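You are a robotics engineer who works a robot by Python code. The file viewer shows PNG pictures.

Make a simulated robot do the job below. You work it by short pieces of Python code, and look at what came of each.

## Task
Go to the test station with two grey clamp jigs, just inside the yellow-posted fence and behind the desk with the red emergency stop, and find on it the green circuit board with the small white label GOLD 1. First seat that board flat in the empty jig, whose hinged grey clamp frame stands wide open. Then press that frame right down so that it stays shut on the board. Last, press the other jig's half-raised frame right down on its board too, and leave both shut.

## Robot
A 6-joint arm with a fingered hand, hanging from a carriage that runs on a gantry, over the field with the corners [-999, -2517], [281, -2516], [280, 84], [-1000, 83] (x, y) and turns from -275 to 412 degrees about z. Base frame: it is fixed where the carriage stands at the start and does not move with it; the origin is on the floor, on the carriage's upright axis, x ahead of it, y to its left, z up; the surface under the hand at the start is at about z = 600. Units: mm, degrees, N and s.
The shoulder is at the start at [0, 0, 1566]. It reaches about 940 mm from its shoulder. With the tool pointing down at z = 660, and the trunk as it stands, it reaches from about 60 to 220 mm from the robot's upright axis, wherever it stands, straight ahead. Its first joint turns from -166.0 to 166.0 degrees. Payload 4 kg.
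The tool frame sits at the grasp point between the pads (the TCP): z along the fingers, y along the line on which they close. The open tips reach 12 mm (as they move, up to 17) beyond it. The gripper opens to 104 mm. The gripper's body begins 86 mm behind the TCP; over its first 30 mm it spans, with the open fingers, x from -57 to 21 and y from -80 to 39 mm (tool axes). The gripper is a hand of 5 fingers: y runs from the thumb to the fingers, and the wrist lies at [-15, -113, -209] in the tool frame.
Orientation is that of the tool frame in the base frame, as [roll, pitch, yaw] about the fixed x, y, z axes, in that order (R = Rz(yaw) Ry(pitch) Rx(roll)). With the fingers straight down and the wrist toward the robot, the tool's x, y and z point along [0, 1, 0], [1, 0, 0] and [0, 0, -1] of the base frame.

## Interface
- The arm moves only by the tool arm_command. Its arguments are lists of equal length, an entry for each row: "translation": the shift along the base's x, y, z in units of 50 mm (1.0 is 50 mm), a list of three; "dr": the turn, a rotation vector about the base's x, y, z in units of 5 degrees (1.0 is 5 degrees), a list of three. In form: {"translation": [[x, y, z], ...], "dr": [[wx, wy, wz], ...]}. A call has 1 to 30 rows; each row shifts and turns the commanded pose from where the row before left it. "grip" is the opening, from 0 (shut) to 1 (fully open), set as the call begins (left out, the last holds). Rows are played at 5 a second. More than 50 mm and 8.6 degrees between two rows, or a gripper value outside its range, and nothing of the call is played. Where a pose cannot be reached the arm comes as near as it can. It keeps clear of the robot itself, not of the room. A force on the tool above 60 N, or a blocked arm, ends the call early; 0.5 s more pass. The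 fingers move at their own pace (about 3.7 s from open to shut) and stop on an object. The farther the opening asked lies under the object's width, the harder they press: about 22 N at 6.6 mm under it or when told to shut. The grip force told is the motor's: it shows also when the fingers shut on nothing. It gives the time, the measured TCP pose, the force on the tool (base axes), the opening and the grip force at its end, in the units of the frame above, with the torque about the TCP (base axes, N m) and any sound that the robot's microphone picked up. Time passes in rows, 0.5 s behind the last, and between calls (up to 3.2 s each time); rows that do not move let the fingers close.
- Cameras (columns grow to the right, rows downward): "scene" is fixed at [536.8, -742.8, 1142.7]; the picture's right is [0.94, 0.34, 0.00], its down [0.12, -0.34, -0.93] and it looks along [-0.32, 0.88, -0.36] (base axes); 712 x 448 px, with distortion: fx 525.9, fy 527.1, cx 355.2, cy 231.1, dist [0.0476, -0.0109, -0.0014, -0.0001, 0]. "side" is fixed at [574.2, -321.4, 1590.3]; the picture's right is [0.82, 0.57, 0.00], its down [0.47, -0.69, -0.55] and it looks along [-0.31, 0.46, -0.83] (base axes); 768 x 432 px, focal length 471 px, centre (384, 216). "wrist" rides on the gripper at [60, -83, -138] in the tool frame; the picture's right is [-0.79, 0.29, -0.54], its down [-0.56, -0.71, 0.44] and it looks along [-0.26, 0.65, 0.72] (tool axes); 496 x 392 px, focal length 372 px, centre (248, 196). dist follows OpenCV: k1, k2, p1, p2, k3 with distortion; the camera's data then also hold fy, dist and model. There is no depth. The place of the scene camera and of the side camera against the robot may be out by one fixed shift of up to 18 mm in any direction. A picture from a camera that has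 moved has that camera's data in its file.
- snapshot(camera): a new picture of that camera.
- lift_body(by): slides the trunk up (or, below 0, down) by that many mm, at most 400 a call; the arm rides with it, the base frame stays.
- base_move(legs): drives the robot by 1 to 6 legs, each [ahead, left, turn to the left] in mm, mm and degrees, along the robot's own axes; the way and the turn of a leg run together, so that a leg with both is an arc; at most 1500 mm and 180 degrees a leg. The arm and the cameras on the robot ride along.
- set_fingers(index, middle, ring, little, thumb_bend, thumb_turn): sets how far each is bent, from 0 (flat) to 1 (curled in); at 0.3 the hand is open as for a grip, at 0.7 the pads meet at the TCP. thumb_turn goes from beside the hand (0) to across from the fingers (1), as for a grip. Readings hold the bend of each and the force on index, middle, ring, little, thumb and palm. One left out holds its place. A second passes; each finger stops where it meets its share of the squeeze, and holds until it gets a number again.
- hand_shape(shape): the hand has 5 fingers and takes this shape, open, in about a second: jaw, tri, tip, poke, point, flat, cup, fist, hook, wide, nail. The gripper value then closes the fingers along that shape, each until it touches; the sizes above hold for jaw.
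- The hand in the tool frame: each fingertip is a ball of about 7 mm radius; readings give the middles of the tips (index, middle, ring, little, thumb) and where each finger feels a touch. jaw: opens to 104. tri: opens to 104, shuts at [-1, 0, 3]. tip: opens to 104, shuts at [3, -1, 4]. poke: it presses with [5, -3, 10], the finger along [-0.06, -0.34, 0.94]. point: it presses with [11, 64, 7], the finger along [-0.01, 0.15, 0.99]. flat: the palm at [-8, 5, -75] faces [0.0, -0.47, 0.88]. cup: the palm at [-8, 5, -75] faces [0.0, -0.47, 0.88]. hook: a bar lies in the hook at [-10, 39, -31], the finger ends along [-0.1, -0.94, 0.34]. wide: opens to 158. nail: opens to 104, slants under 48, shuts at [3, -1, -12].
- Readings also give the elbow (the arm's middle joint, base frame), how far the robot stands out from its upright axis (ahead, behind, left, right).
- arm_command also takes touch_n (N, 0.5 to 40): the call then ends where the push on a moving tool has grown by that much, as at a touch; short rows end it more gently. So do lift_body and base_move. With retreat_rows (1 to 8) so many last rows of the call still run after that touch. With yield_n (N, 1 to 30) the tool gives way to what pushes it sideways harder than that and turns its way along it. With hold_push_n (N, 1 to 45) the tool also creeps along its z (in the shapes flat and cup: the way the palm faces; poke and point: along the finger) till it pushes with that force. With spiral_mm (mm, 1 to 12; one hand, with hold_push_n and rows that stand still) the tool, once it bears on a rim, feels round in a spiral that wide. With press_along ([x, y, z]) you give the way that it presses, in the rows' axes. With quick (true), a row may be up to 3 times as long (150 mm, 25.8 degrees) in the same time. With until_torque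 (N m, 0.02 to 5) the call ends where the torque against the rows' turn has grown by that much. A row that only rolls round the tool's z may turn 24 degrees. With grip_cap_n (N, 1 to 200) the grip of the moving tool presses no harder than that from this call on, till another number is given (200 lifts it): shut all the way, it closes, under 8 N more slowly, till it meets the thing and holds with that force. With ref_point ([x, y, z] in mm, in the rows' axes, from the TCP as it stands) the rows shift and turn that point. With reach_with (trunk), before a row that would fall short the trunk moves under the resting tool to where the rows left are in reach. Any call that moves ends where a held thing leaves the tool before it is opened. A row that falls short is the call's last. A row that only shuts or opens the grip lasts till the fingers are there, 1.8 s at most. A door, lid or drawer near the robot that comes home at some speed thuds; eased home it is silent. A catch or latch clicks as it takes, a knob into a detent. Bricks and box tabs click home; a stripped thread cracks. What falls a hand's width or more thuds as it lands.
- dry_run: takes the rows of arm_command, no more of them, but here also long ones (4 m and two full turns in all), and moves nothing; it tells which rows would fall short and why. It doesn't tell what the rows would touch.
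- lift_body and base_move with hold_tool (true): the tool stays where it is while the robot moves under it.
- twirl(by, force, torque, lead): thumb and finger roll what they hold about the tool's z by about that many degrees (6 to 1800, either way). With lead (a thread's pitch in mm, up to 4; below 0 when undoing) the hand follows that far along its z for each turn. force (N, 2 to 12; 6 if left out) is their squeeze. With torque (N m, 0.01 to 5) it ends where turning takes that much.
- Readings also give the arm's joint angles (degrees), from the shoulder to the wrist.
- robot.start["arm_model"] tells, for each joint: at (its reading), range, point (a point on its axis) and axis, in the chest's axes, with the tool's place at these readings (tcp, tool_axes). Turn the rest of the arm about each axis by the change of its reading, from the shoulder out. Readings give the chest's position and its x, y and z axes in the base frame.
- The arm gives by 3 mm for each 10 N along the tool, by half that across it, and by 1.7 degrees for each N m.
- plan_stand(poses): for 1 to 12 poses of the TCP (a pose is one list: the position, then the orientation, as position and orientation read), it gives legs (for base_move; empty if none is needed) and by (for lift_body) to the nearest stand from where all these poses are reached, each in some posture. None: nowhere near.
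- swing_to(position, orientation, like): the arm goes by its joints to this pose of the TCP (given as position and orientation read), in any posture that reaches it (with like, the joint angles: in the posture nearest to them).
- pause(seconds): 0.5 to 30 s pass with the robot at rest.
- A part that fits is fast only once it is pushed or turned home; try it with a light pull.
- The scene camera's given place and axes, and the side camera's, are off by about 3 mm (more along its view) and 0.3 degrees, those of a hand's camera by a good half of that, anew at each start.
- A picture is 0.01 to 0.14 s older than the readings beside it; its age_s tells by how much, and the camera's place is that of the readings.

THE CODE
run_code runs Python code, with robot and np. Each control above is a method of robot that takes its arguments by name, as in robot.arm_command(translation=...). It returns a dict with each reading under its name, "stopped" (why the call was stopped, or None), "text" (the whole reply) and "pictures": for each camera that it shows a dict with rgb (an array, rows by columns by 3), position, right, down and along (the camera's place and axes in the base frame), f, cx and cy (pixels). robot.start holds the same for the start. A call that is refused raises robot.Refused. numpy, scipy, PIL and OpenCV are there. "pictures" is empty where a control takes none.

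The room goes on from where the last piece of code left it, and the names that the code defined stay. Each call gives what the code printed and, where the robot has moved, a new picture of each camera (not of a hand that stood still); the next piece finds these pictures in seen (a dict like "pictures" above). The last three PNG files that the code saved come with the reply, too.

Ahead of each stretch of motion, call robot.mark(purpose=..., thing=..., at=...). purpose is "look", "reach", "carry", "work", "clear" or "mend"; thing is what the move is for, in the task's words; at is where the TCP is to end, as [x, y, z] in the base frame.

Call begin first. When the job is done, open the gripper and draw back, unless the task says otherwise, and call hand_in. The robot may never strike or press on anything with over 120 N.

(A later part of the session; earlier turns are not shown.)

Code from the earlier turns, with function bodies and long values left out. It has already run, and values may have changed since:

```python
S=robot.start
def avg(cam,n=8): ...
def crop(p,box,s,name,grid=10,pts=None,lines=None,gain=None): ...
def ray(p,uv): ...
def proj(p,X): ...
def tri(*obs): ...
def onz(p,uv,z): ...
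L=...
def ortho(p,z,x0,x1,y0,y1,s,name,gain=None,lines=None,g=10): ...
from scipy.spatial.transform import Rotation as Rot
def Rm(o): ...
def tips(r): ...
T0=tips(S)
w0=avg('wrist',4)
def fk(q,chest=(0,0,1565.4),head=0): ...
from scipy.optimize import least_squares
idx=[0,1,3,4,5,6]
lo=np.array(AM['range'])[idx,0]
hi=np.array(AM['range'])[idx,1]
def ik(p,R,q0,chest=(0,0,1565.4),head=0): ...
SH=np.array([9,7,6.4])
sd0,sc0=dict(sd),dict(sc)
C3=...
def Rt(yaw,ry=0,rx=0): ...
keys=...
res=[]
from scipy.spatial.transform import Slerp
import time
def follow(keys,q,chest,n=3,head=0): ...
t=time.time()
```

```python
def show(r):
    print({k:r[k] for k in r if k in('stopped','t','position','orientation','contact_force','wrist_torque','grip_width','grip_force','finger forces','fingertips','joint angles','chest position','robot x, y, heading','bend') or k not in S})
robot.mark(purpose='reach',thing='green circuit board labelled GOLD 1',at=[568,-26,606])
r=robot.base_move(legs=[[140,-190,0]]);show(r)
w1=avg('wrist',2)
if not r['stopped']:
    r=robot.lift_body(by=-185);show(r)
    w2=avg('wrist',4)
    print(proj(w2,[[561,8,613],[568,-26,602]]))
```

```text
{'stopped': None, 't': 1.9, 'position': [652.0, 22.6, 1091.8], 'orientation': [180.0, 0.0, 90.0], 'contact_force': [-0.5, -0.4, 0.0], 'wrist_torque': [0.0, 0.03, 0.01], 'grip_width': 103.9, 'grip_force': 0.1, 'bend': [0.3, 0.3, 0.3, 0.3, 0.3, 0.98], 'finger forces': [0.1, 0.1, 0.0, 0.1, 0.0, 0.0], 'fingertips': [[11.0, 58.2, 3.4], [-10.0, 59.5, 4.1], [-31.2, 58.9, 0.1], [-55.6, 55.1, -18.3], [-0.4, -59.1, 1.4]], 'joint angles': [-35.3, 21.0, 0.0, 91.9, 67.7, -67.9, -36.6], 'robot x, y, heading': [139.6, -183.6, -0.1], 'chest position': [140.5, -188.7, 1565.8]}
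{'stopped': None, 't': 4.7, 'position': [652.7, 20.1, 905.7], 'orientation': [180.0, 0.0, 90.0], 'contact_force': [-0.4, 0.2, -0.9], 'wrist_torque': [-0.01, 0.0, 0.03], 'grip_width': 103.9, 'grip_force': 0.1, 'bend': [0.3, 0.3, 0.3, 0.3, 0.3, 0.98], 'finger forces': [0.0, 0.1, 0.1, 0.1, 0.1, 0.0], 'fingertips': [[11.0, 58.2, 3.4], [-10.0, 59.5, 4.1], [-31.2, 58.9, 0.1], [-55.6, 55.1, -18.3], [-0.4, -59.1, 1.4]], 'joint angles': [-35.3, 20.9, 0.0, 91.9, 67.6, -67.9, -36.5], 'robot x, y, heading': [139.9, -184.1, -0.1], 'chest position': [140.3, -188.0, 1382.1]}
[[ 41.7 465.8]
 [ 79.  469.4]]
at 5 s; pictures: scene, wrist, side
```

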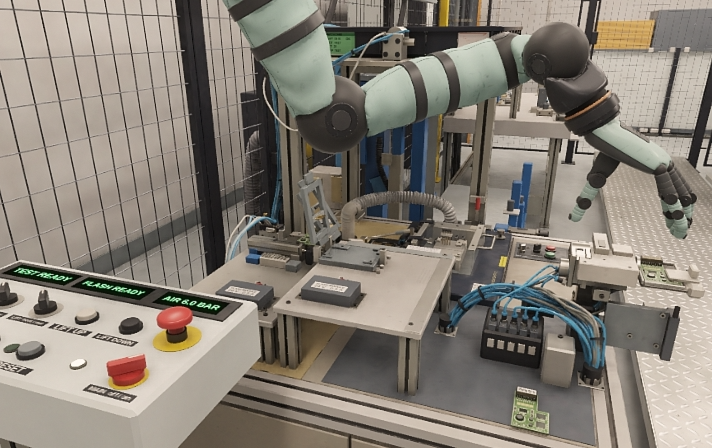

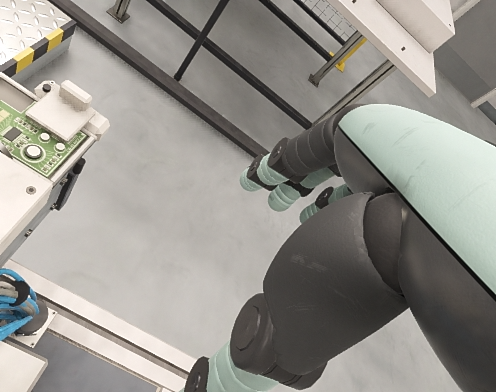

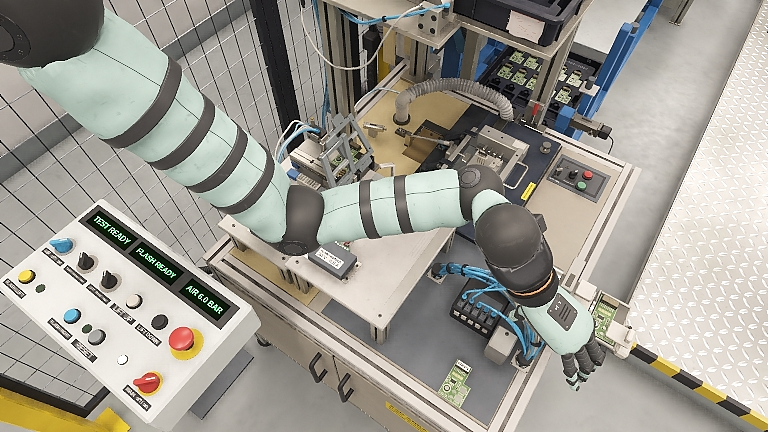

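```python
cur=r
def rows_for(way,p0=None,R0=None,v=30,w=5,n=None,ease=True):
    """smooth rows through waypoints [(p,R),...]"""
    p0=np.array(cur['position'],float) if p0 is None else p0; R0=Rm(cur['orientation']) if R0 is None else R0
    Ps=[p0];Rs=[R0]
    for p,R in way: Ps.append(np.array(p,float));Rs.append(Rs[-1] if R is None else R)
    Ps=np.array(Ps);RR=Rot.from_matrix(Rs)
    d=[max(np.linalg.norm(Ps[i+1]-Ps[i])/v,np.degrees((RR[i+1]*RR[i].inv()).magnitude())/w,1e-3) for i in range(len(Ps)-1)]
    s=np.r_[0,np.cumsum(d)]
    if n is None: n=int(min(30,max(2,np.ceil(s[-1]*(1.3 if ease else 1)))))
    k=(np.arange(n)+.5)/n; vel=np.minimum(1,np.minimum(k,1-k)/0.25+.1) if ease else np.ones(n)
    u=np.clip(np.r_[0,np.cumsum(vel)]/vel.sum()*s[-1],0,s[-1])
    from scipy.interpolate import PchipInterpolator
    PP=PchipInterpolator(s,Ps)(u);QQ=Slerp(s,RR)(u)
    tr=np.diff(PP,axis=0)/50;dr=np.array([np.degrees((QQ[i+1]*QQ[i].inv()).as_rotvec())/5 for i in range(n)])
    return dict(translation=tr.tolist(),dr=dr.tolist()),PP,QQ
def go(way,v=30,w=5,n=None,ease=True,dry=False,still=0,**kw):
    global cur
    rows,PP,QQ=rows_for(way,v=v,w=w,n=n,ease=ease)
    for k in rows: rows[k]+=[[0,0,0]]*still
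    if dry: print(robot.dry_run(**rows)['text']);return PP,QQ
    cur=robot.arm_command(**rows,**kw);show(cur);return cur
Rg=Rt(81,0,10)
go([((552,-22,715),Rg)],dry=True)
robot.mark(purpose='reach',thing='green circuit board labelled GOLD 1',at=[561,5,613])
cur=robot.hand_shape(shape='tip');show(cur)
go([((552,-22,715),Rg)],grip=0.45)
w3=avg('wrist',4)
crop(w3,(0,150,330,392),4,'a.png',10)
```

```text
every row is in reach
fingertips at the last pose, as now bent (base frame): [[611.0, -19.0, 713.0], [609.0, -39.0, 708.0], [606.0, -60.0, 708.0], [598.0, -86.0, 722.0], [494.0, -11.0, 715.0]]
{'stopped': None, 't': 5.6, 'position': [652.8, 20.1, 905.5], 'orientation': [180.0, 0.0, 90.0], 'contact_force': [-0.4, -0.8, 0.0], 'wrist_torque': [0.02, 0.0, 0.02], 'grip_width': 99.4, 'grip_force': 0.1, 'bend': [0.32, 0.9, 0.93, 0.93, 0.3, 0.98], 'finger forces': [0.0, 0.0, 0.0, 0.1, 0.0, 0.0], 'fingertips': [[10.7, 57.5, 3.1], [-10.1, -3.0, -42.8], [-26.4, -7.3, -50.7], [-42.3, -9.8, -56.7], [-0.4, -59.1, 1.4]], 'joint angles': [-35.3, 20.9, 0.0, 91.9, 67.5, -67.9, -36.4], 'robot x, y, heading': [139.9, -184.1, -0.1], 'chest position': [140.4, -187.9, 1382.1]}
{'stopped': None, 't': 8.0, 'position': [551.7, -21.8, 714.8], 'orientation': [-178.7, -9.9, 80.8], 'contact_force': [-0.3, -1.0, -0.3], 'wrist_torque': [-0.01, -0.01, 0.0], 'grip_width': 47.0, 'grip_force': 0.0, 'bend': [0.52, 0.93, 0.95, 0.96, 0.52, 1.0], 'finger forces': [0.0, 0.0, 0.1, 0.1, 0.1, 0.0], 'fingertips': [[9.2, 30.4, 4.2], [-9.9, -4.0, -46.8], [-25.9, -7.0, -54.5], [-41.7, -9.2, -61.4], [0.4, -31.0, 2.7]], 'joint angles': [-29.3, -3.7, 0.0, 85.6, 21.2, -45.7, 21.6], "joints allow a turn about the tool's z of": [130.0, -110.0], 'robot x, y, heading': [139.9, -184.1, -0.1], 'chest position': [140.2, -188.0, 1382.1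]}
at 8 s; pictures: scene, wrist, side, a.png
```

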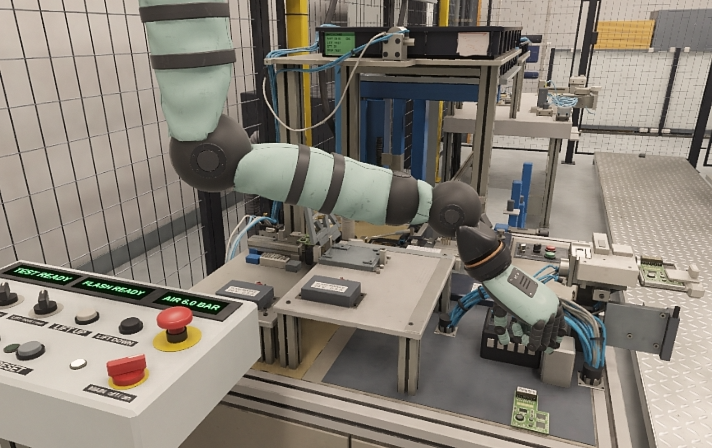

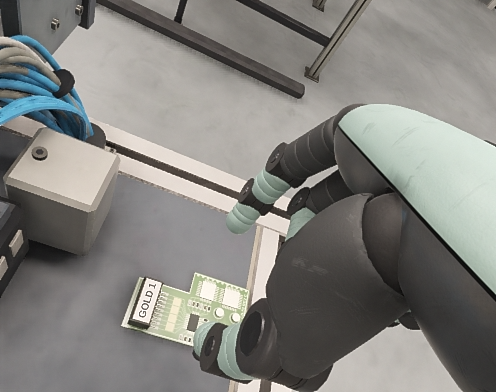

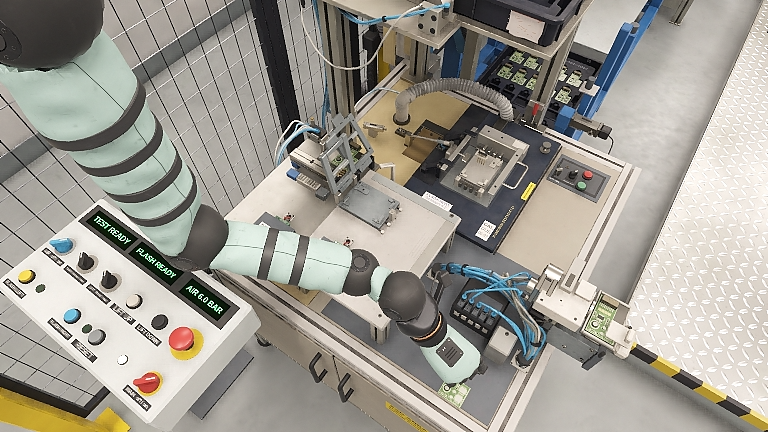

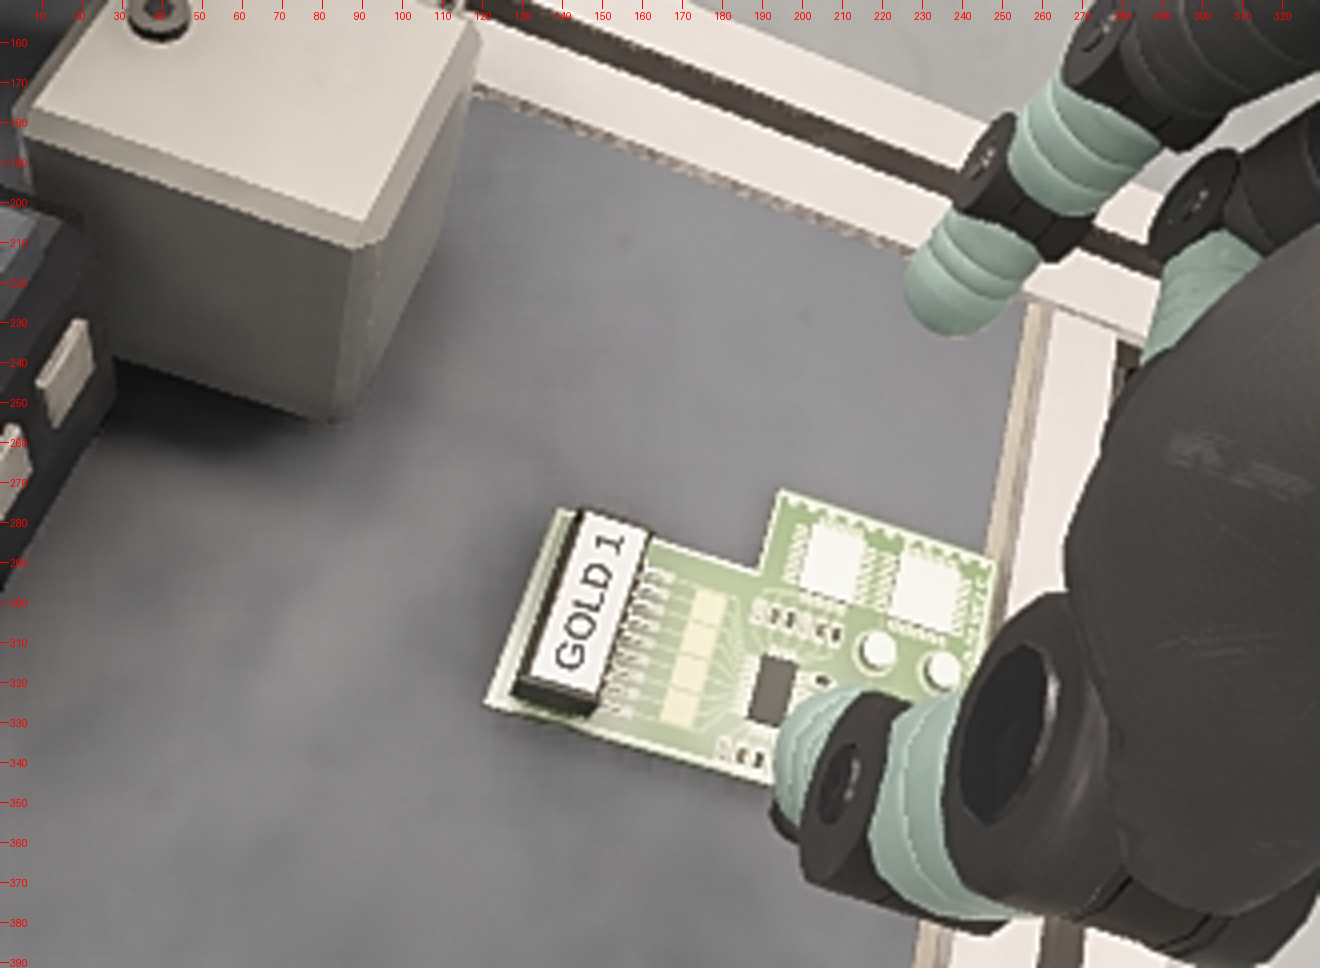

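```python
print(cur['text'])
sc3=avg('scene',6);sd3=avg('side',6);r3=cur
for p in (sc3,sd3): p['position']=p['position']+SH
crop(w3,(112,262,202,342),13,'a.png',5)
crop(w3,(180,195,270,345),8,'b.png',5,pts=proj(w3,tips(cur)))
crop(sc3,(490,310,580,440),9,'c.png',5,pts=proj(sc3,tips(cur)))
print(w3['position'],w3['right'],w3['f'])
```

```text
t: 8.0
position: [551.7, -21.8, 714.8]
orientation: [-178.7, -9.9, 80.8]
contact_force: [-0.3, -1.0, -0.3]
wrist_torque: [-0.01, -0.01, 0.0]
grip_width: 47.0
grip_force: 0.0
shape: tip
bend: [0.52, 0.93, 0.95, 0.96, 0.52, 1.0]
finger forces: [0.0, 0.0, 0.1, 0.1, 0.1, 0.0]
fingertips: [[9.2, 30.4, 4.2], [-9.9, -4.0, -46.8], [-25.9, -7.0, -54.5], [-41.7, -9.2, -61.4], [0.4, -31.0, 2.7]]
joint angles: [-29.3, -3.7, 0.0, 85.6, 21.2, -45.7, 21.6]
elbow: [150.0, -182.3, 998.8]
joints allow a turn about the tool's z of: [130.0, -110.0]
trunk travel left (down, up): [-331.0, 267.0]
robot x, y, heading: [139.9, -184.1, -0.1]
stands out: [465.0, 97.0, 234.0, 97.0]
chest position: [140.2, -188.0, 1382.1]
chest axes: [[1.0, 0.0, -0.0001], [0.0, 1.0, -0.0001], [0.0001, 0.0001, 1.0]]
[478.2  25.7 864.9] [ 0.2 -0.9  0.4] 371.5
at 8 s; pictures: a.png, b.png, c.png
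```

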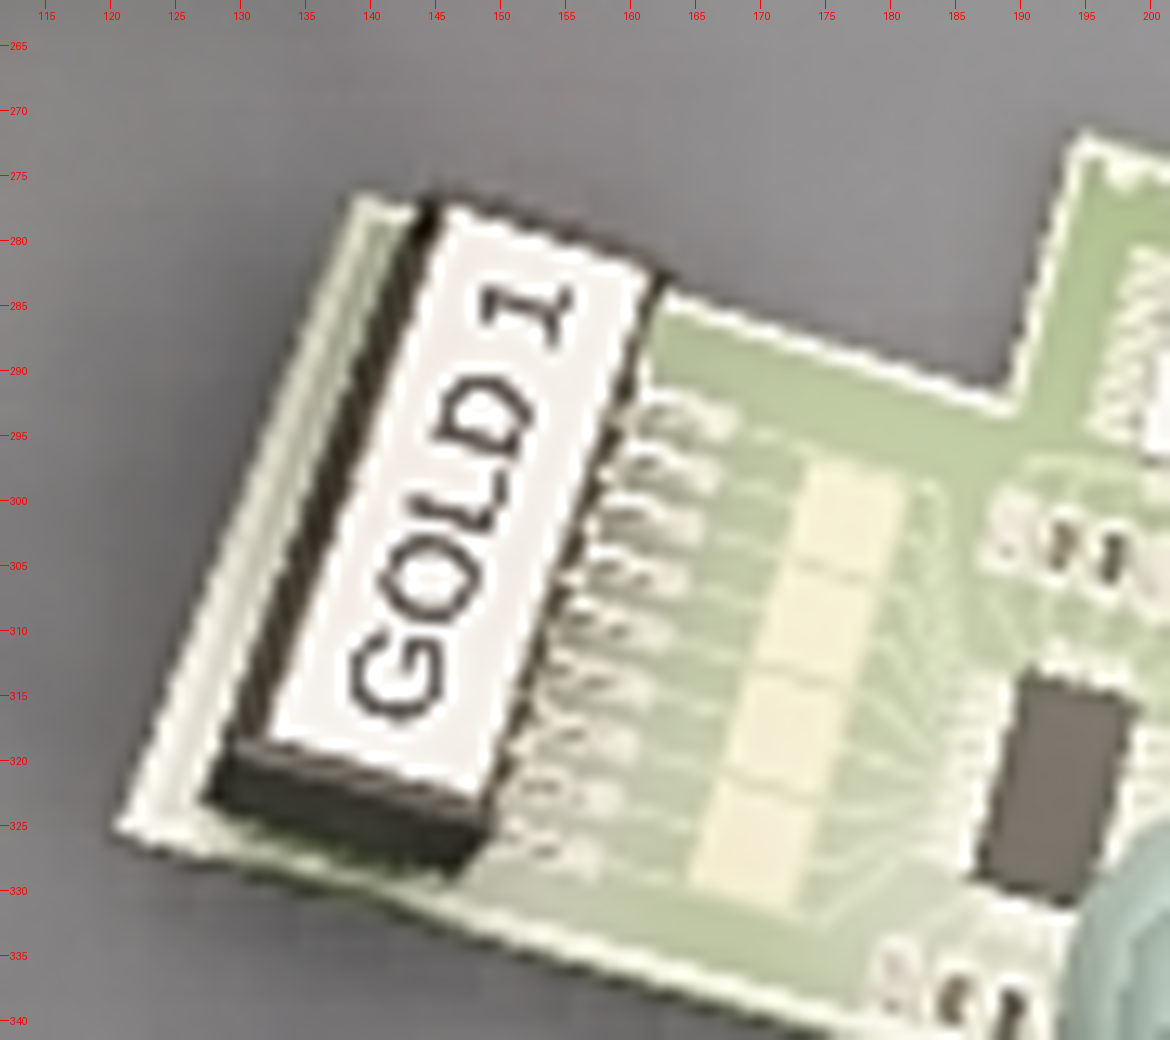

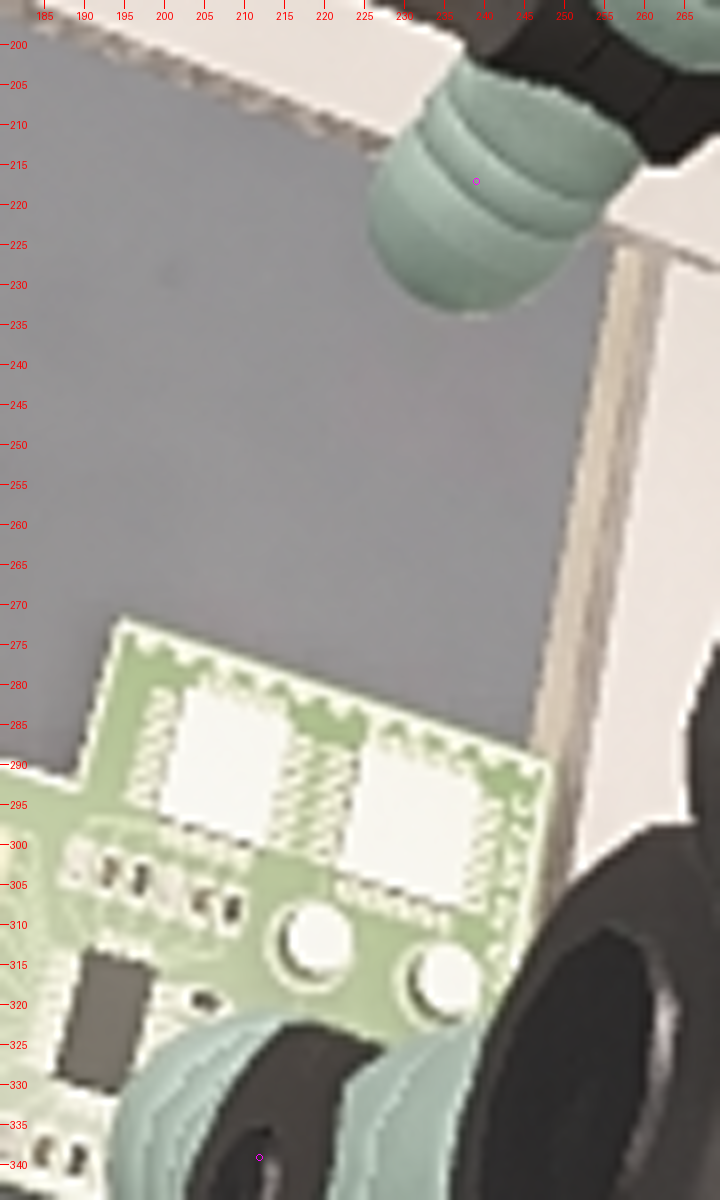

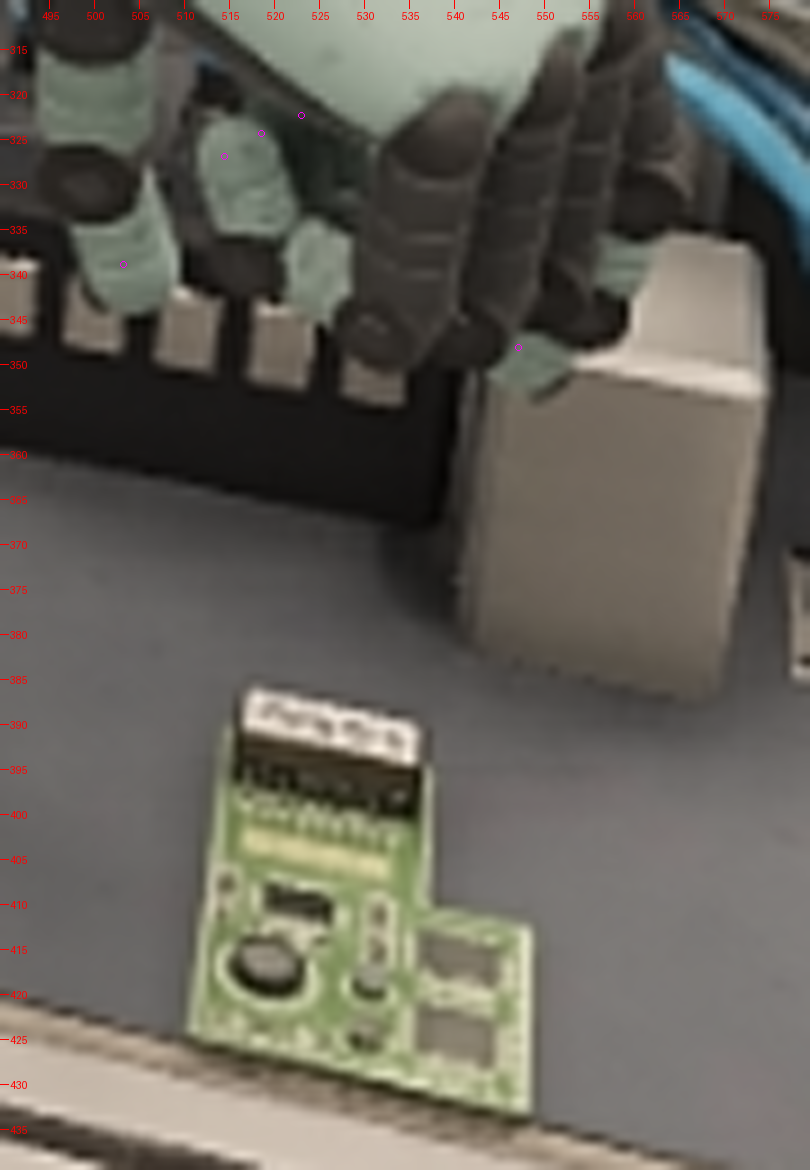

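```python
IM={'sd':sd0,'sc':sc0,'w0':w0,'w3':w3}
OB={}
def ob(n,**k): OB.setdefault(n,{}).update(k)
for n,a,b,c in C3[:3]: ob(n,sd=a,sc=b,w0=c)
ob('notch',sd=(463,383.3),sc=(537,410.3),w3=(189.2,292.3))
ob('wing',sd=(470.5,387.8),sc=(548.8,412.3),w3=(194.2,271.5))
ob('FR',sd=(459,407.5),sc=(548.5,433.3),w3=(248.5,289.7))
ob('FL',sd=(437,392.5),sc=(510.3,424.3))
ob('BR',sd=(472,368),sc=(537.5,394.5),w3=(139,276.2))
ob('BL',sd=(456.7,358.3),sc=(514.8,390),w3=(120,325.3))
ob('label',sd=(462.6,365.7),sc=(526.3,390.3),w3=(147,299.8))
ob('chip',sd=(452.7,380.7),sc=(522.5,409.6),w3=(192.9,321.8))
ob('boxhole',sd=(506.4,333.3),sc=(559.8,335.7),w3=(39.5,152))
for n,a,b in L:
    if n in('plateFR','plateFL','hole','post top','knob1','knob2','knob3','hingeF','hingeB','table hole','cap2'): ob(n,sd=a,sc=b)
KN={'t0':T0[4],'l0':T0[3],'t3':tips(r3)[4],'i3':tips(r3)[0]}
ob('t0',sd=(510.5,121),sc=(498.3,65.7));ob('l0',sd=(572.5,169.3),sc=(574.7,55));ob('t3',sc=(504.2,339.3));ob('i3',sc=(548.5,349),w3=(239.5,218.5))
def adj(p,x,local):
    q=dict(p);A=np.stack([p['right'],p['down'],p['along']],1);U,_,V=np.linalg.svd(A);A=U@V
    R=Rot.from_rotvec(np.radians(x[3:])).as_matrix()
    q['position']=p['position']+(A@x[:3] if local else x[:3]);A=A@R
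    q['right'],q['down'],q['along']=A.T;return q
PT={}
def bundle(extra=None,verbose=True):
    global CAM,PT
    ws=[k for k in IM if k[0]=='w'];names=[n for n in OB if len(OB[n])>1 or n in KN]
    nc=21+6*len(ws)
    def cams(x):
        c={'sd':adj(IM['sd'],x[3:9]+np.r_[x[:3],0,0,0],False),'sc':adj(IM['sc'],x[9:15]+np.r_[x[:3],0,0,0],False)}
        for i,k in enumerate(ws): c[k]=adj(IM[k],x[15:21]+x[21+6*i:27+6*i],True)
        return c
    sig=np.r_[[12]*3,[3]*3,[.3]*3,[3]*3,[.3]*3,[1.5]*3,[.2]*3,([.3]*3+[.08]*3)*len(ws)]
    x0=np.zeros(nc);x0[:3]=SH;c=cams(x0)
    X0=[KN[n] if n in KN else tri(*[(c[k],uv) for k,uv in OB[n].items()])[0] for n in names]
    def f(x,rep=False):
        c=cams(x);X=x[nc:].reshape(-1,3);r=[x[:nc]/sig]
        for k in c:
            ii=[i for i,n in enumerate(names) if k in OB[n]]
            if ii:
                e=proj(c[k],X[ii])-np.array([OB[names[i]][k] for i in ii]);r.append(e.ravel()/(0.5 if k[0]=='w' else 0.4))
                if rep: print(k,'rms',np.sqrt((e**2).mean()).round(2),[(names[i],e[j].round(1).tolist()) for j,i in enumerate(ii) if np.abs(e[j]).max()>1])
        for i,n in enumerate(names):
            if n in KN: r.append((X[i]-KN[n])/1.0)
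        if extra: r.append(np.array(extra(dict(zip(names,X)))))
        return np.concatenate(r)
    s=least_squares(f,np.r_[x0,np.ravel(X0)],loss='soft_l1',f_scale=2,x_scale='jac');f(s.x,verbose)
    CAM=cams(s.x);PT=dict(zip(names,s.x[nc:].reshape(-1,3)))
    global MOUNT;MOUNT=s.x[15:21]
    if verbose:
        print(np.round(s.x[:21],2).tolist())
        for n in names: print(n,PT[n])
bundle()
zb=np.mean([PT[n][2] for n in('notch','wing','FR','BR','BL')]);print(zb)
for uv in [(127,323.3),(146.3,329)]: print('conn foot',onz(CAM['w3'],uv,zb))
for z in (zb+8,zb+10,zb+12): print(z,[onz(CAM['w3'],uv,z) for uv in [(130.5,319),(149,324.3),(162.7,282.3),(144.5,276.3)]])
ortho(CAM['w3'],zb,530,610,-75,30,10,'a.png');
```

```text
sd rms 0.18 []
sc rms 0.13 []
w0 rms 0.1 []
w3 rms 0.08 []
[8.92, 5.63, 8.06, 2.33, -1.87, 2.24, -0.05, -0.04, -0.12, -1.71, 2.28, -1.68, 0.01, 0.03, 0.07, 0.05, -0.39, -0.95, 0.08, 0.13, -0.09]
h1 [625.5 135.4 793.2]
h2 [655.3 154.5 793.4]
h3 [690.7 135.6 793.2]
notch [579.6 -22.  604.4]
wing [596.2 -21.4 604.9]
FR [596.5 -67.2 604.2]
FL [544.4 -67.7 604.4]
BR [579.3  15.9 605.2]
BL [544.4  16.3 604.1]
label [561.6   6.  615.5]
chip [559.4 -29.8 605.9]
boxhole [603.9  93.7 672.5]
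plateFR [267.1 124.6 732.3]
plateFL [155.5 125.  731.3]
hole [180.2 186.8 737.5]
post top [273.7 165.  751.6]
knob1 [276.4 124.5 726. ]
knob2 [276.6 148.7 726. ]
knob3 [276.1 195.5 726.8]
hingeF [148.6 135.7 753.3]
hingeB [150.2 195.  752.9]
cap2 [ 68.6 236.9 721.9]
table hole [170.3 -36.8 721.7]
t0 [ 453.4  210.2 1089.4]
l0 [ 566.7  155.4 1109.1]
t3 [521.1 -16.1 712.9]
i3 [583.5 -17.5 711.4]
604.5683906981196
conn foot [546.7  12.6 604.6]
conn foot [546.6  -0.6 604.6]
612.5683906981196 [array([547.7,  11.8, 612.6]), array([547.8,  -0.5, 612.6]), array([577.5,  -0.5, 612.6]), array([577.6,  12.7, 612.6])]
614.5683906981196 [array([547.2,  12. , 614.6]), array([547.2,  -0.3, 614.6]), array([576.7,  -0.3, 614.6]), array([576.8,  12.8, 614.6])]
616.5683906981196 [array([546.6,  12.1, 616.6]), array([546.7,  -0.1, 616.6]), array([575.9,  -0.1, 616.6]), array([576. ,  12.9, 616.6])]
at 8 s; pictures: a.png
```

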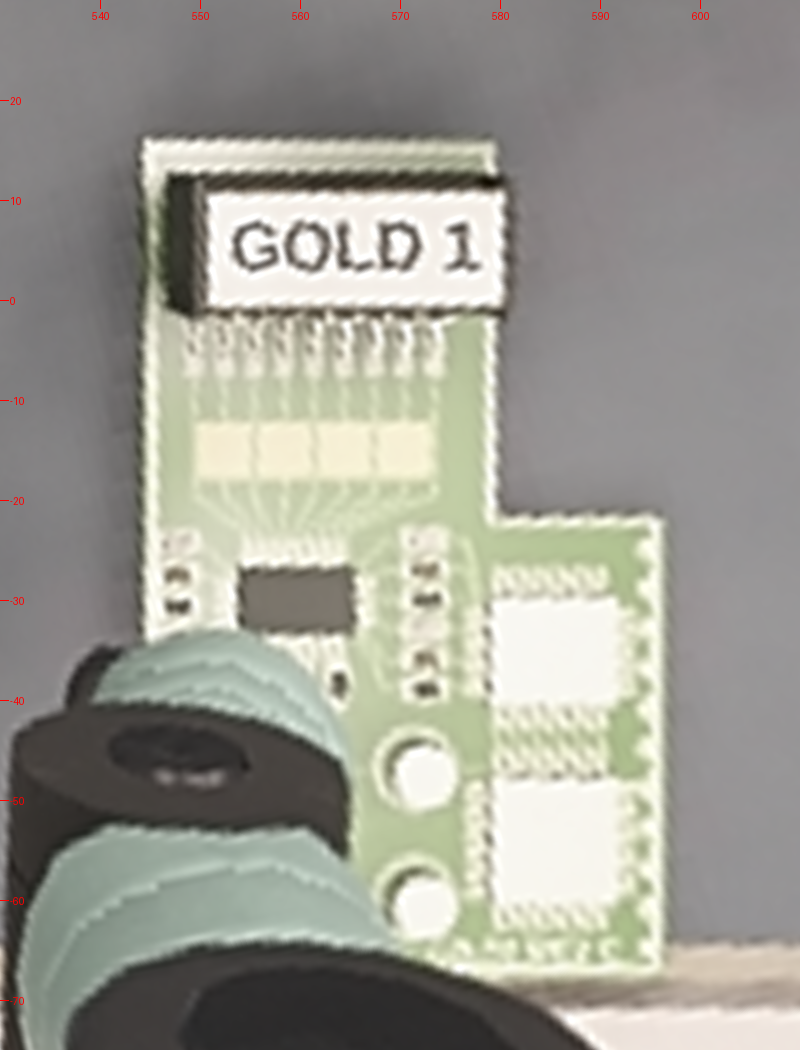

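```python
ti=np.array([8.2,22,4.2]);tt=np.array([0.4,-22.5,2.9]);mid=(ti+tt)/2
ey=(ti-tt)/np.linalg.norm(ti-tt);ez=np.array([0,0,1.]);ez-=ey*(ez@ey);ez/=np.linalg.norm(ez);G=np.stack([np.cross(ey,ez),ey,ez],1)
Rg=Rt(90,0,10)@G.T
pg=np.array([561.6,5.6,612])-Rg@mid
print(pg,Rot.from_matrix(Rg).as_euler('xyz',degrees=True))
robot.mark(purpose='reach',thing='green circuit board labelled GOLD 1',at=pg.tolist())
go([(pg+[0,0,30],Rg),(pg,Rg)],v=14)
print(tips(cur))
w4=avg('wrist',4);r4=cur
def wc(p): return adj(p,MOUNT,True)
def fixed(cam,n=6):
    p=avg(cam,n);q=dict(CAM['sd' if cam=='side' else 'sc']);q['rgb']=p['rgb'];return q
BO=np.array([[544.4,16.2],[579.4,16.1],[579.5,-21.7],[596.4,-21.6],[596.5,-67.4],[544.4,-67.6],[544.4,16.2]]);BO=np.c_[BO,np.full(7,604.5)]
CO=np.array([[546.8,12.6],[576.4,12.6],[576.4,-.3],[546.8,-.3],[546.8,12.6]]);CO=np.c_[CO,np.full(5,615.5)]
crop(w4,(150,190,330,360),6,'a.png',10,pts=proj(wc(w4),tips(cur)),lines=[proj(wc(w4),BO),proj(wc(w4),CO)])
sc4=fixed('scene');crop(sc4,(485,355,580,440),10,'b.png',5,pts=proj(sc4,tips(cur)))
```

```text
[561.    0.8 614.7] [-179.9  -10.1   79.9]
{'stopped': None, 't': 10.3, 'position': [562.6, 1.3, 615.8], 'orientation': [-179.5, -10.3, 80.1], 'contact_force': [0.8, 0.4, 0.3], 'wrist_torque': [0.01, -0.01, -0.04], 'grip_width': 47.0, 'grip_force': 0.1, 'bend': [0.52, 0.93, 0.95, 0.96, 0.52, 1.0], 'finger forces': [0.0, 0.0, 0.0, 0.1, 0.0, 0.1], 'fingertips': [[9.2, 30.4, 4.2], [-9.9, -4.0, -46.8], [-25.9, -7.0, -54.5], [-41.7, -9.2, -61.4], [0.4, -31.0, 2.7]], 'joint angles': [-31.7, 6.7, 0.0, 53.4, 18.4, -24.6, 32.0], "joints allow a turn about the tool's z of": [50.0, -60.0], 'robot x, y, heading': [139.9, -184.1, -0.1], 'chest position': [140.4, -187.9, 1382.1]}
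[[594.2   5.8 613.1]
 [555.9 -15.9 660.1]
 [550.1 -32.3 664.8]
 [545.1 -48.5 668.8]
 [532.2   7.4 613.5]]
at 10 s; pictures: scene, wrist, side, a.png, b.png
```

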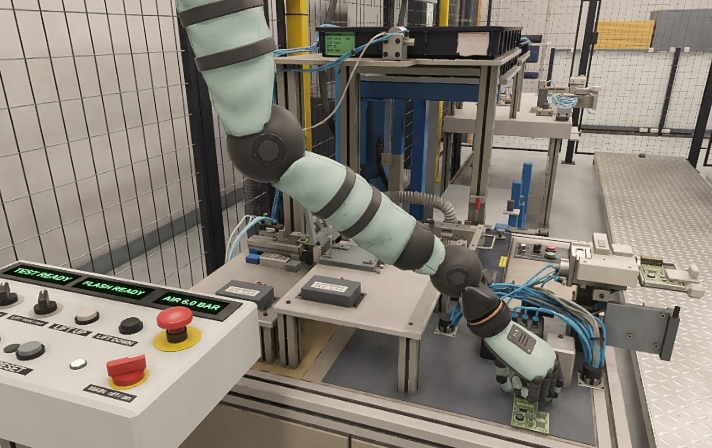

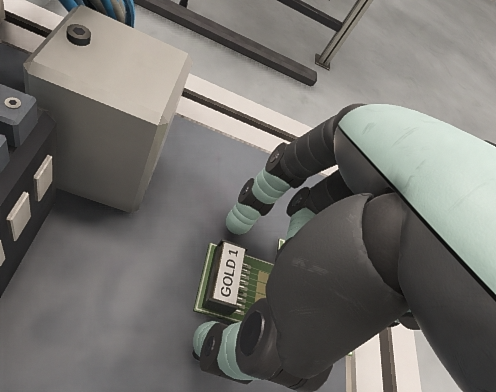

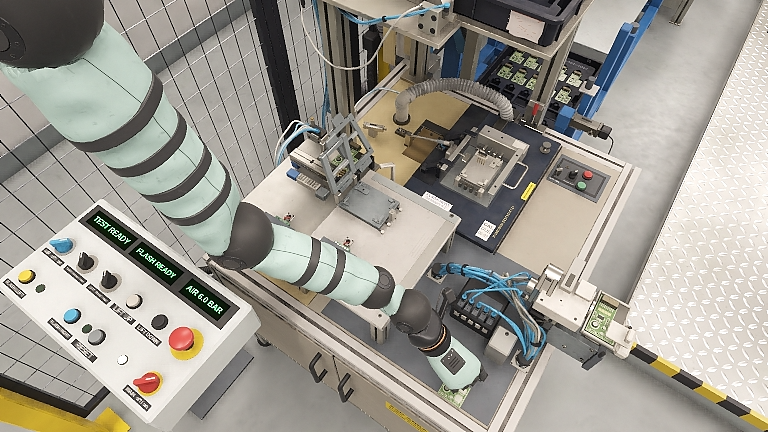

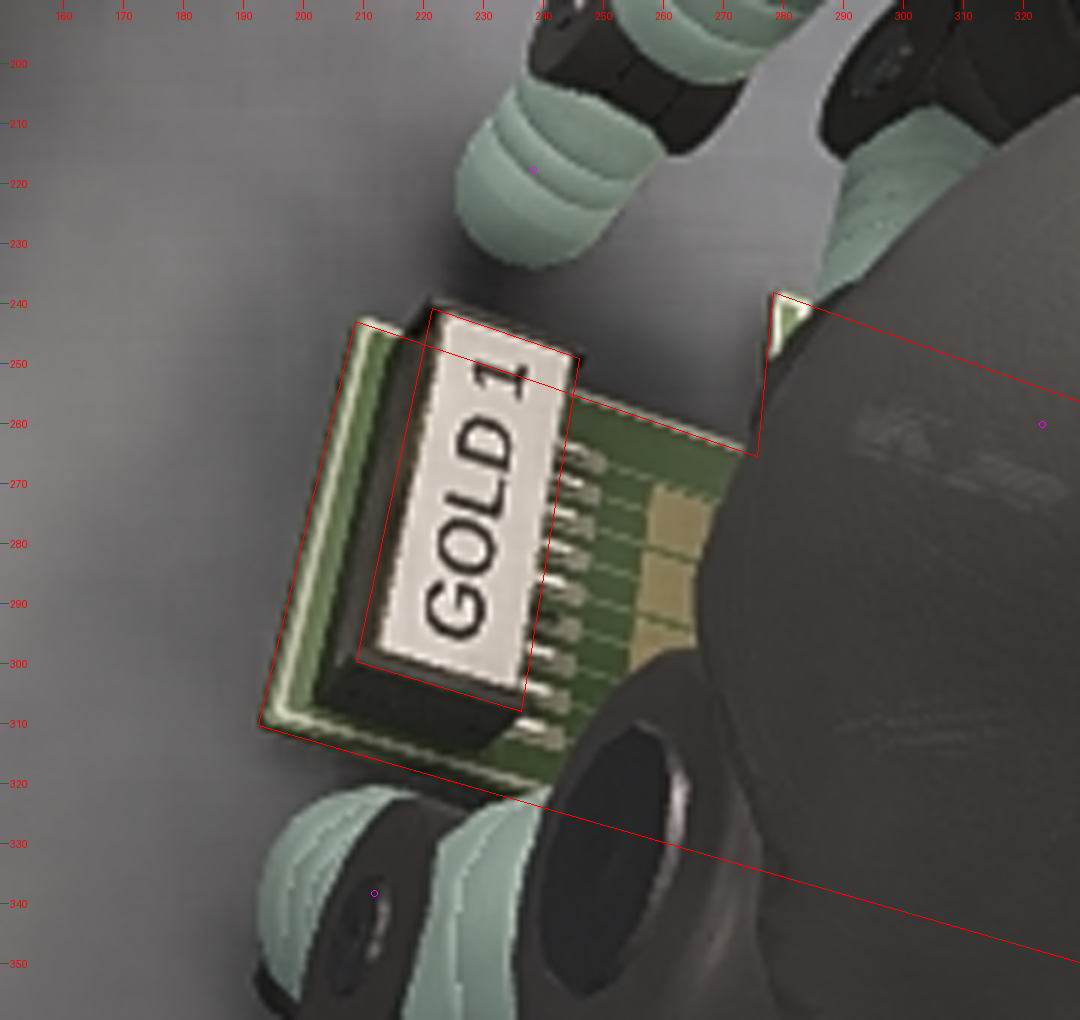

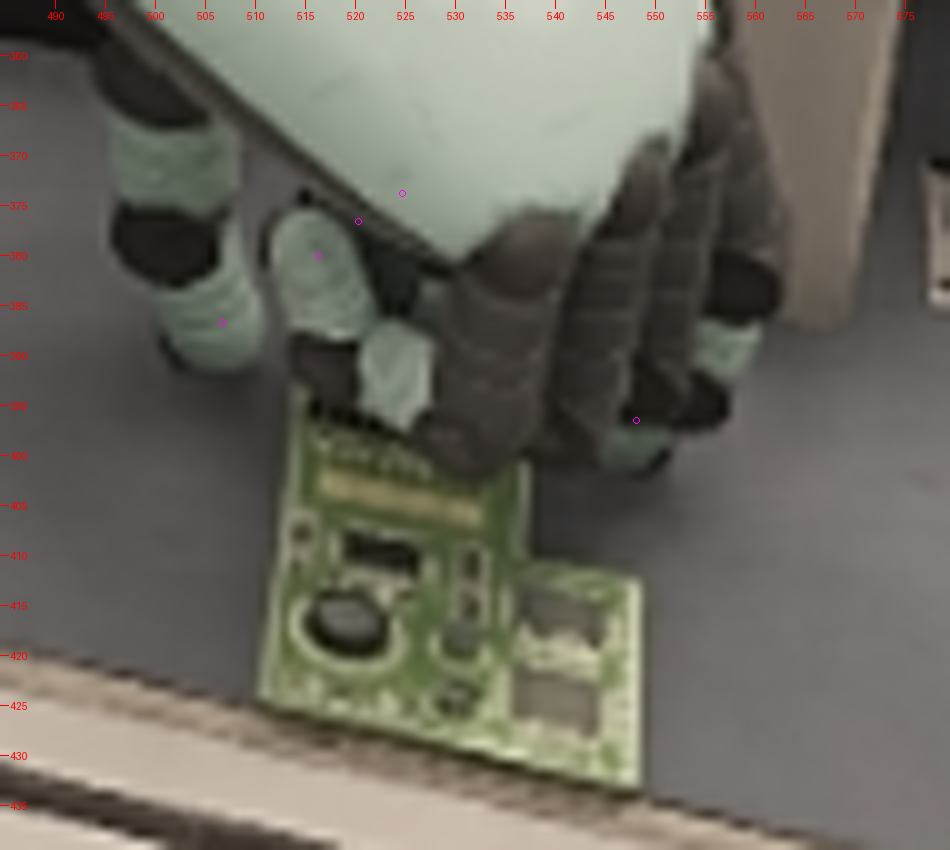

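```python
cur=robot.arm_command(translation=[[-1.3/50,-.5/50,-1.4/50]]+[[0,0,0]]*7,dr=[[0,0,0]]*8,grip=0.15,grip_cap_n=15);print(cur['text'])
print(tips(cur))
w5=avg('wrist',4);r5=cur
crop(w5,(150,190,330,360),6,'a.png',10,pts=proj(wc(w5),tips(cur)),lines=[proj(wc(w5),BO),proj(wc(w5),CO)])
sc5=fixed('scene');crop(sc5,(485,355,580,440),10,'b.png',5,pts=proj(sc5,tips(cur)),lines=[proj(sc5,BO)])
```

```text
t: 11.9
position: [560.4, 0.8, 614.0]
orientation: [-179.4, -10.3, 80.0]
contact_force: [0.9, 0.4, 0.2]
mean force: [-0.31, 0.15, 0.33]
wrist_torque: [0.0, -0.01, -0.03]
grip_width: 27.2
grip_force: 15.2
shape: tip
bend: [0.62, 0.99, 1.0, 1.0, 0.59, 1.0]
finger forces: [13.5, 0.0, 0.1, 0.1, 13.5, 0.0]
fingertips: [[6.9, 18.9, 4.9], [-10.0, -3.9, -56.2], [-27.4, -6.2, -63.4], [-42.5, -9.0, -67.8], [-1.3, -20.5, 1.9]]
touch: [[5.7, 14.6, 4.1], -, -, -, [0.6, -16.7, 2.6]]
joint angles: [-31.7, 6.7, 0.0, 53.1, 18.4, -24.4, 32.1]
elbow: [209.1, -145.1, 1011.5]
joints allow a turn about the tool's z of: [50.0, -60.0]
trunk travel left (down, up): [-331.0, 267.0]
robot x, y, heading: [139.9, -184.1, -0.1]
stands out: [466.0, 98.0, 257.0, 98.0]
chest position: [140.4, -187.9, 1382.1]
chest axes: [[1.0, 0.0, 0.0], [0.0, 1.0, 0.0], [0.0, 0.0, 1.0]]
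[[580.3   5.1 610.2]
 [553.7 -18.2 667.5]
 [548.3 -36.  671.5]
 [542.9 -50.9 673.2]
 [540.    3.4 612.1]]
at 12 s; pictures: scene, wrist, side, a.png, b.png
```

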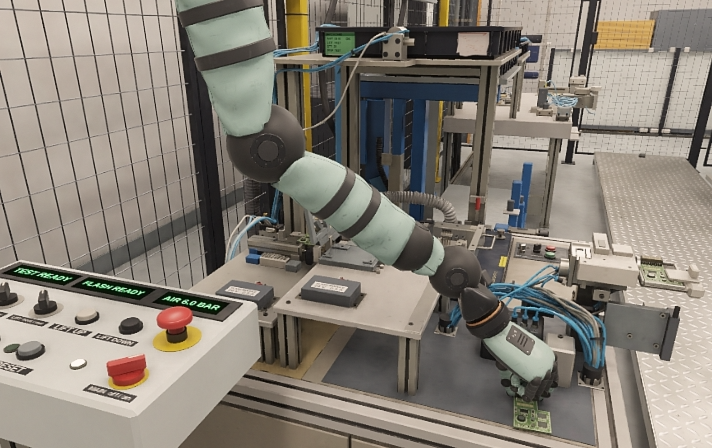

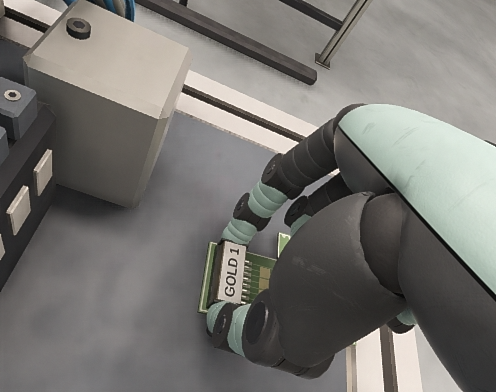

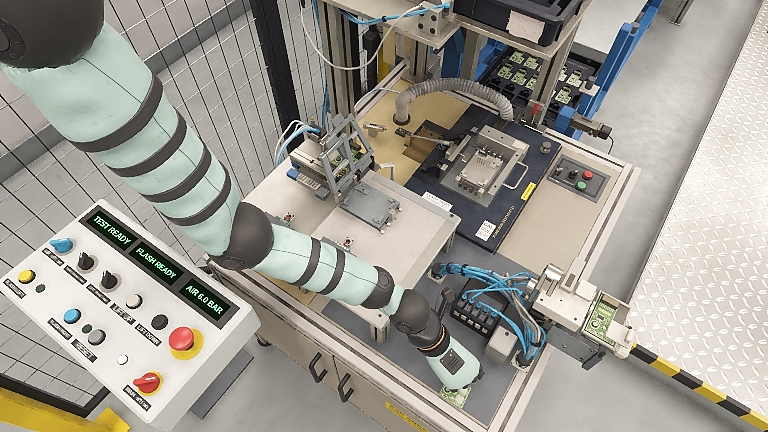

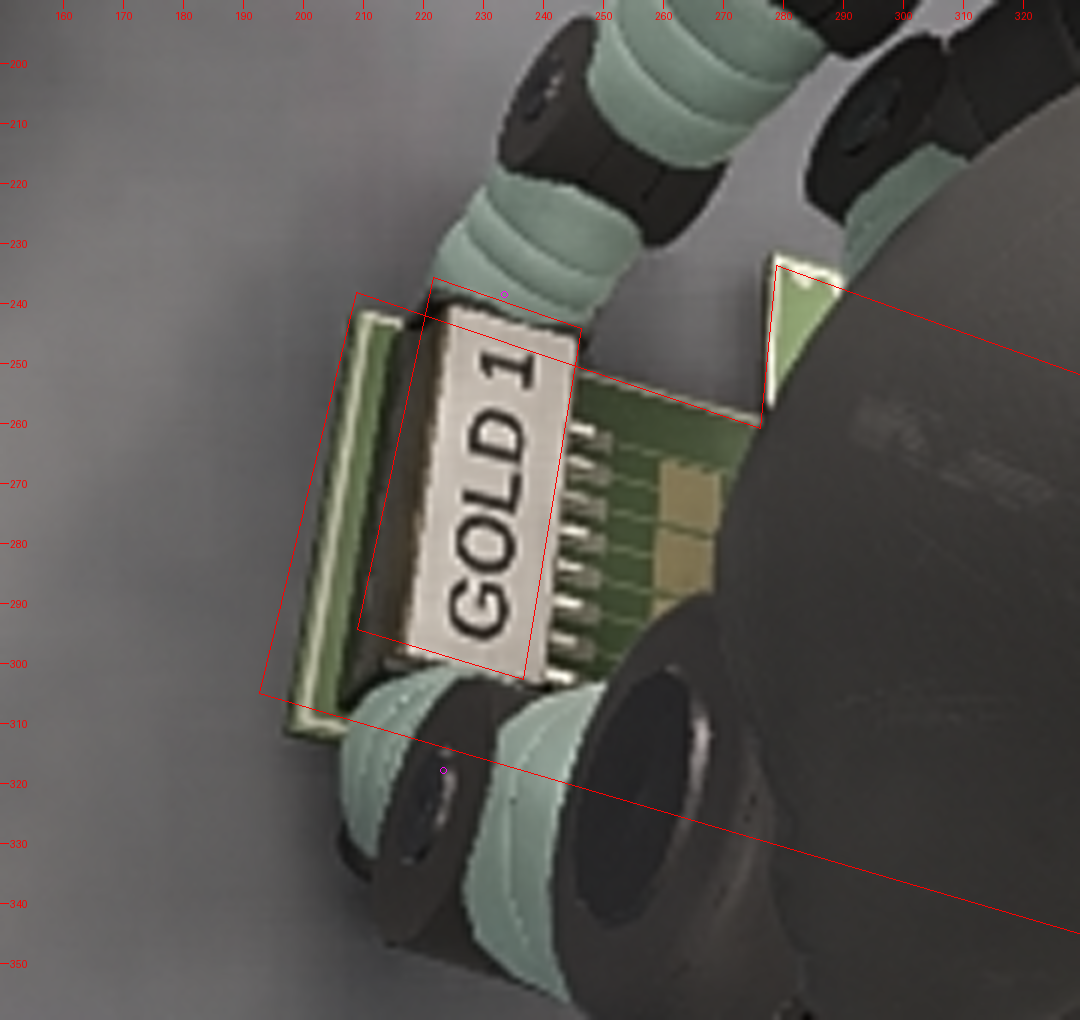

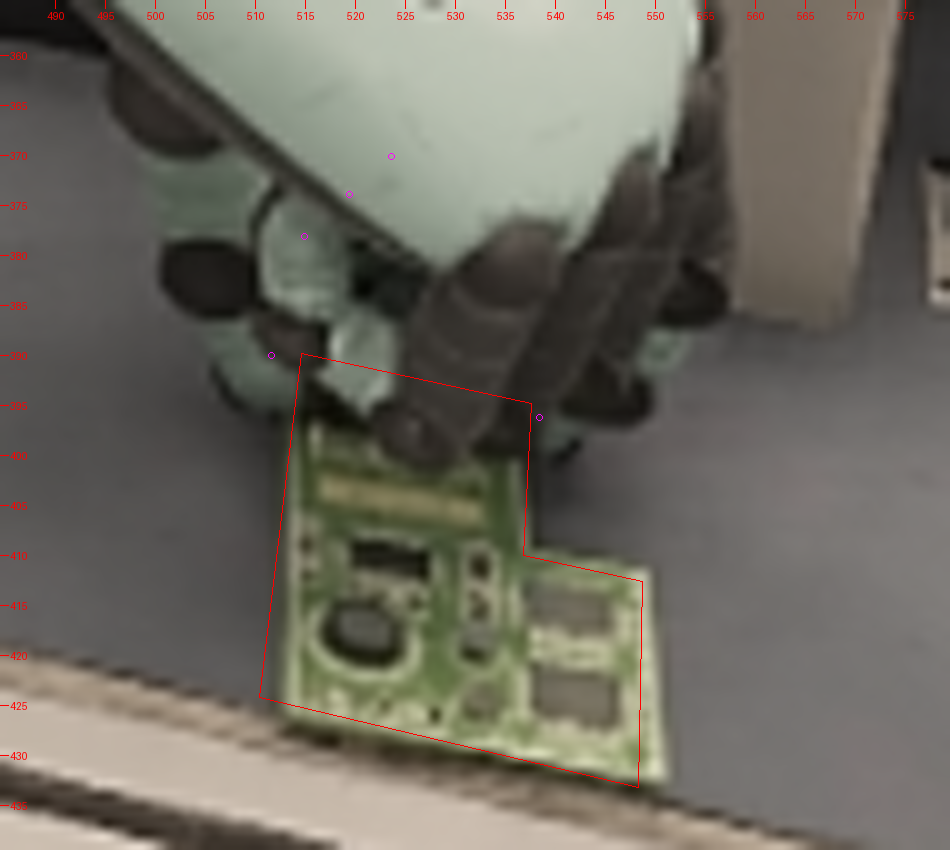

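```python
robot.mark(purpose='carry',thing='green circuit board labelled GOLD 1',at=[183,156,745])
go([(np.array(cur['position'])+[0,0,30],None)],v=8)
w6=avg('wrist',4);r6=cur;sc6=fixed('scene');sd6=fixed('side')
crop(w6,(185,220,305,330),9,'a.png',5)
crop(sc6,(490,345,580,440),10,'b.png',5)
crop(sd6,(425,360,495,425),12,'c.png',5)
```

```text
{'stopped': None, 't': 13.3, 'position': [560.1, 0.5, 645.1], 'orientation': [-179.4, -10.3, 80.0], 'contact_force': [1.0, 0.2, 0.1], 'wrist_torque': [0.01, 0.03, 0.02], 'grip_width': 27.2, 'grip_force': 14.8, 'bend': [0.62, 1.0, 1.0, 1.0, 0.59, 1.0], 'finger forces': [13.8, 0.0, 0.1, 0.1, 13.9, 0.0], 'fingertips': [[6.9, 18.9, 4.9], [-9.4, -2.0, -58.6], [-26.9, -4.5, -66.0], [-43.0, -8.0, -72.0], [-0.4, -21.2, 3.4]], 'touch': [[5.6, 15.6, 3.7], None, None, None, [0.7, -16.2, 3.1]], 'joint angles': [-32.0, 3.3, 0.0, 63.7, 19.9, -31.3, 29.5], "joints allow a turn about the tool's z of": [60.0, -80.0], 'robot x, y, heading': [139.9, -184.1, -0.1], 'chest position': [140.4, -187.9, 1382.1]}
at 13 s; pictures: scene, wrist, side, a.png, b.png, c.png
```

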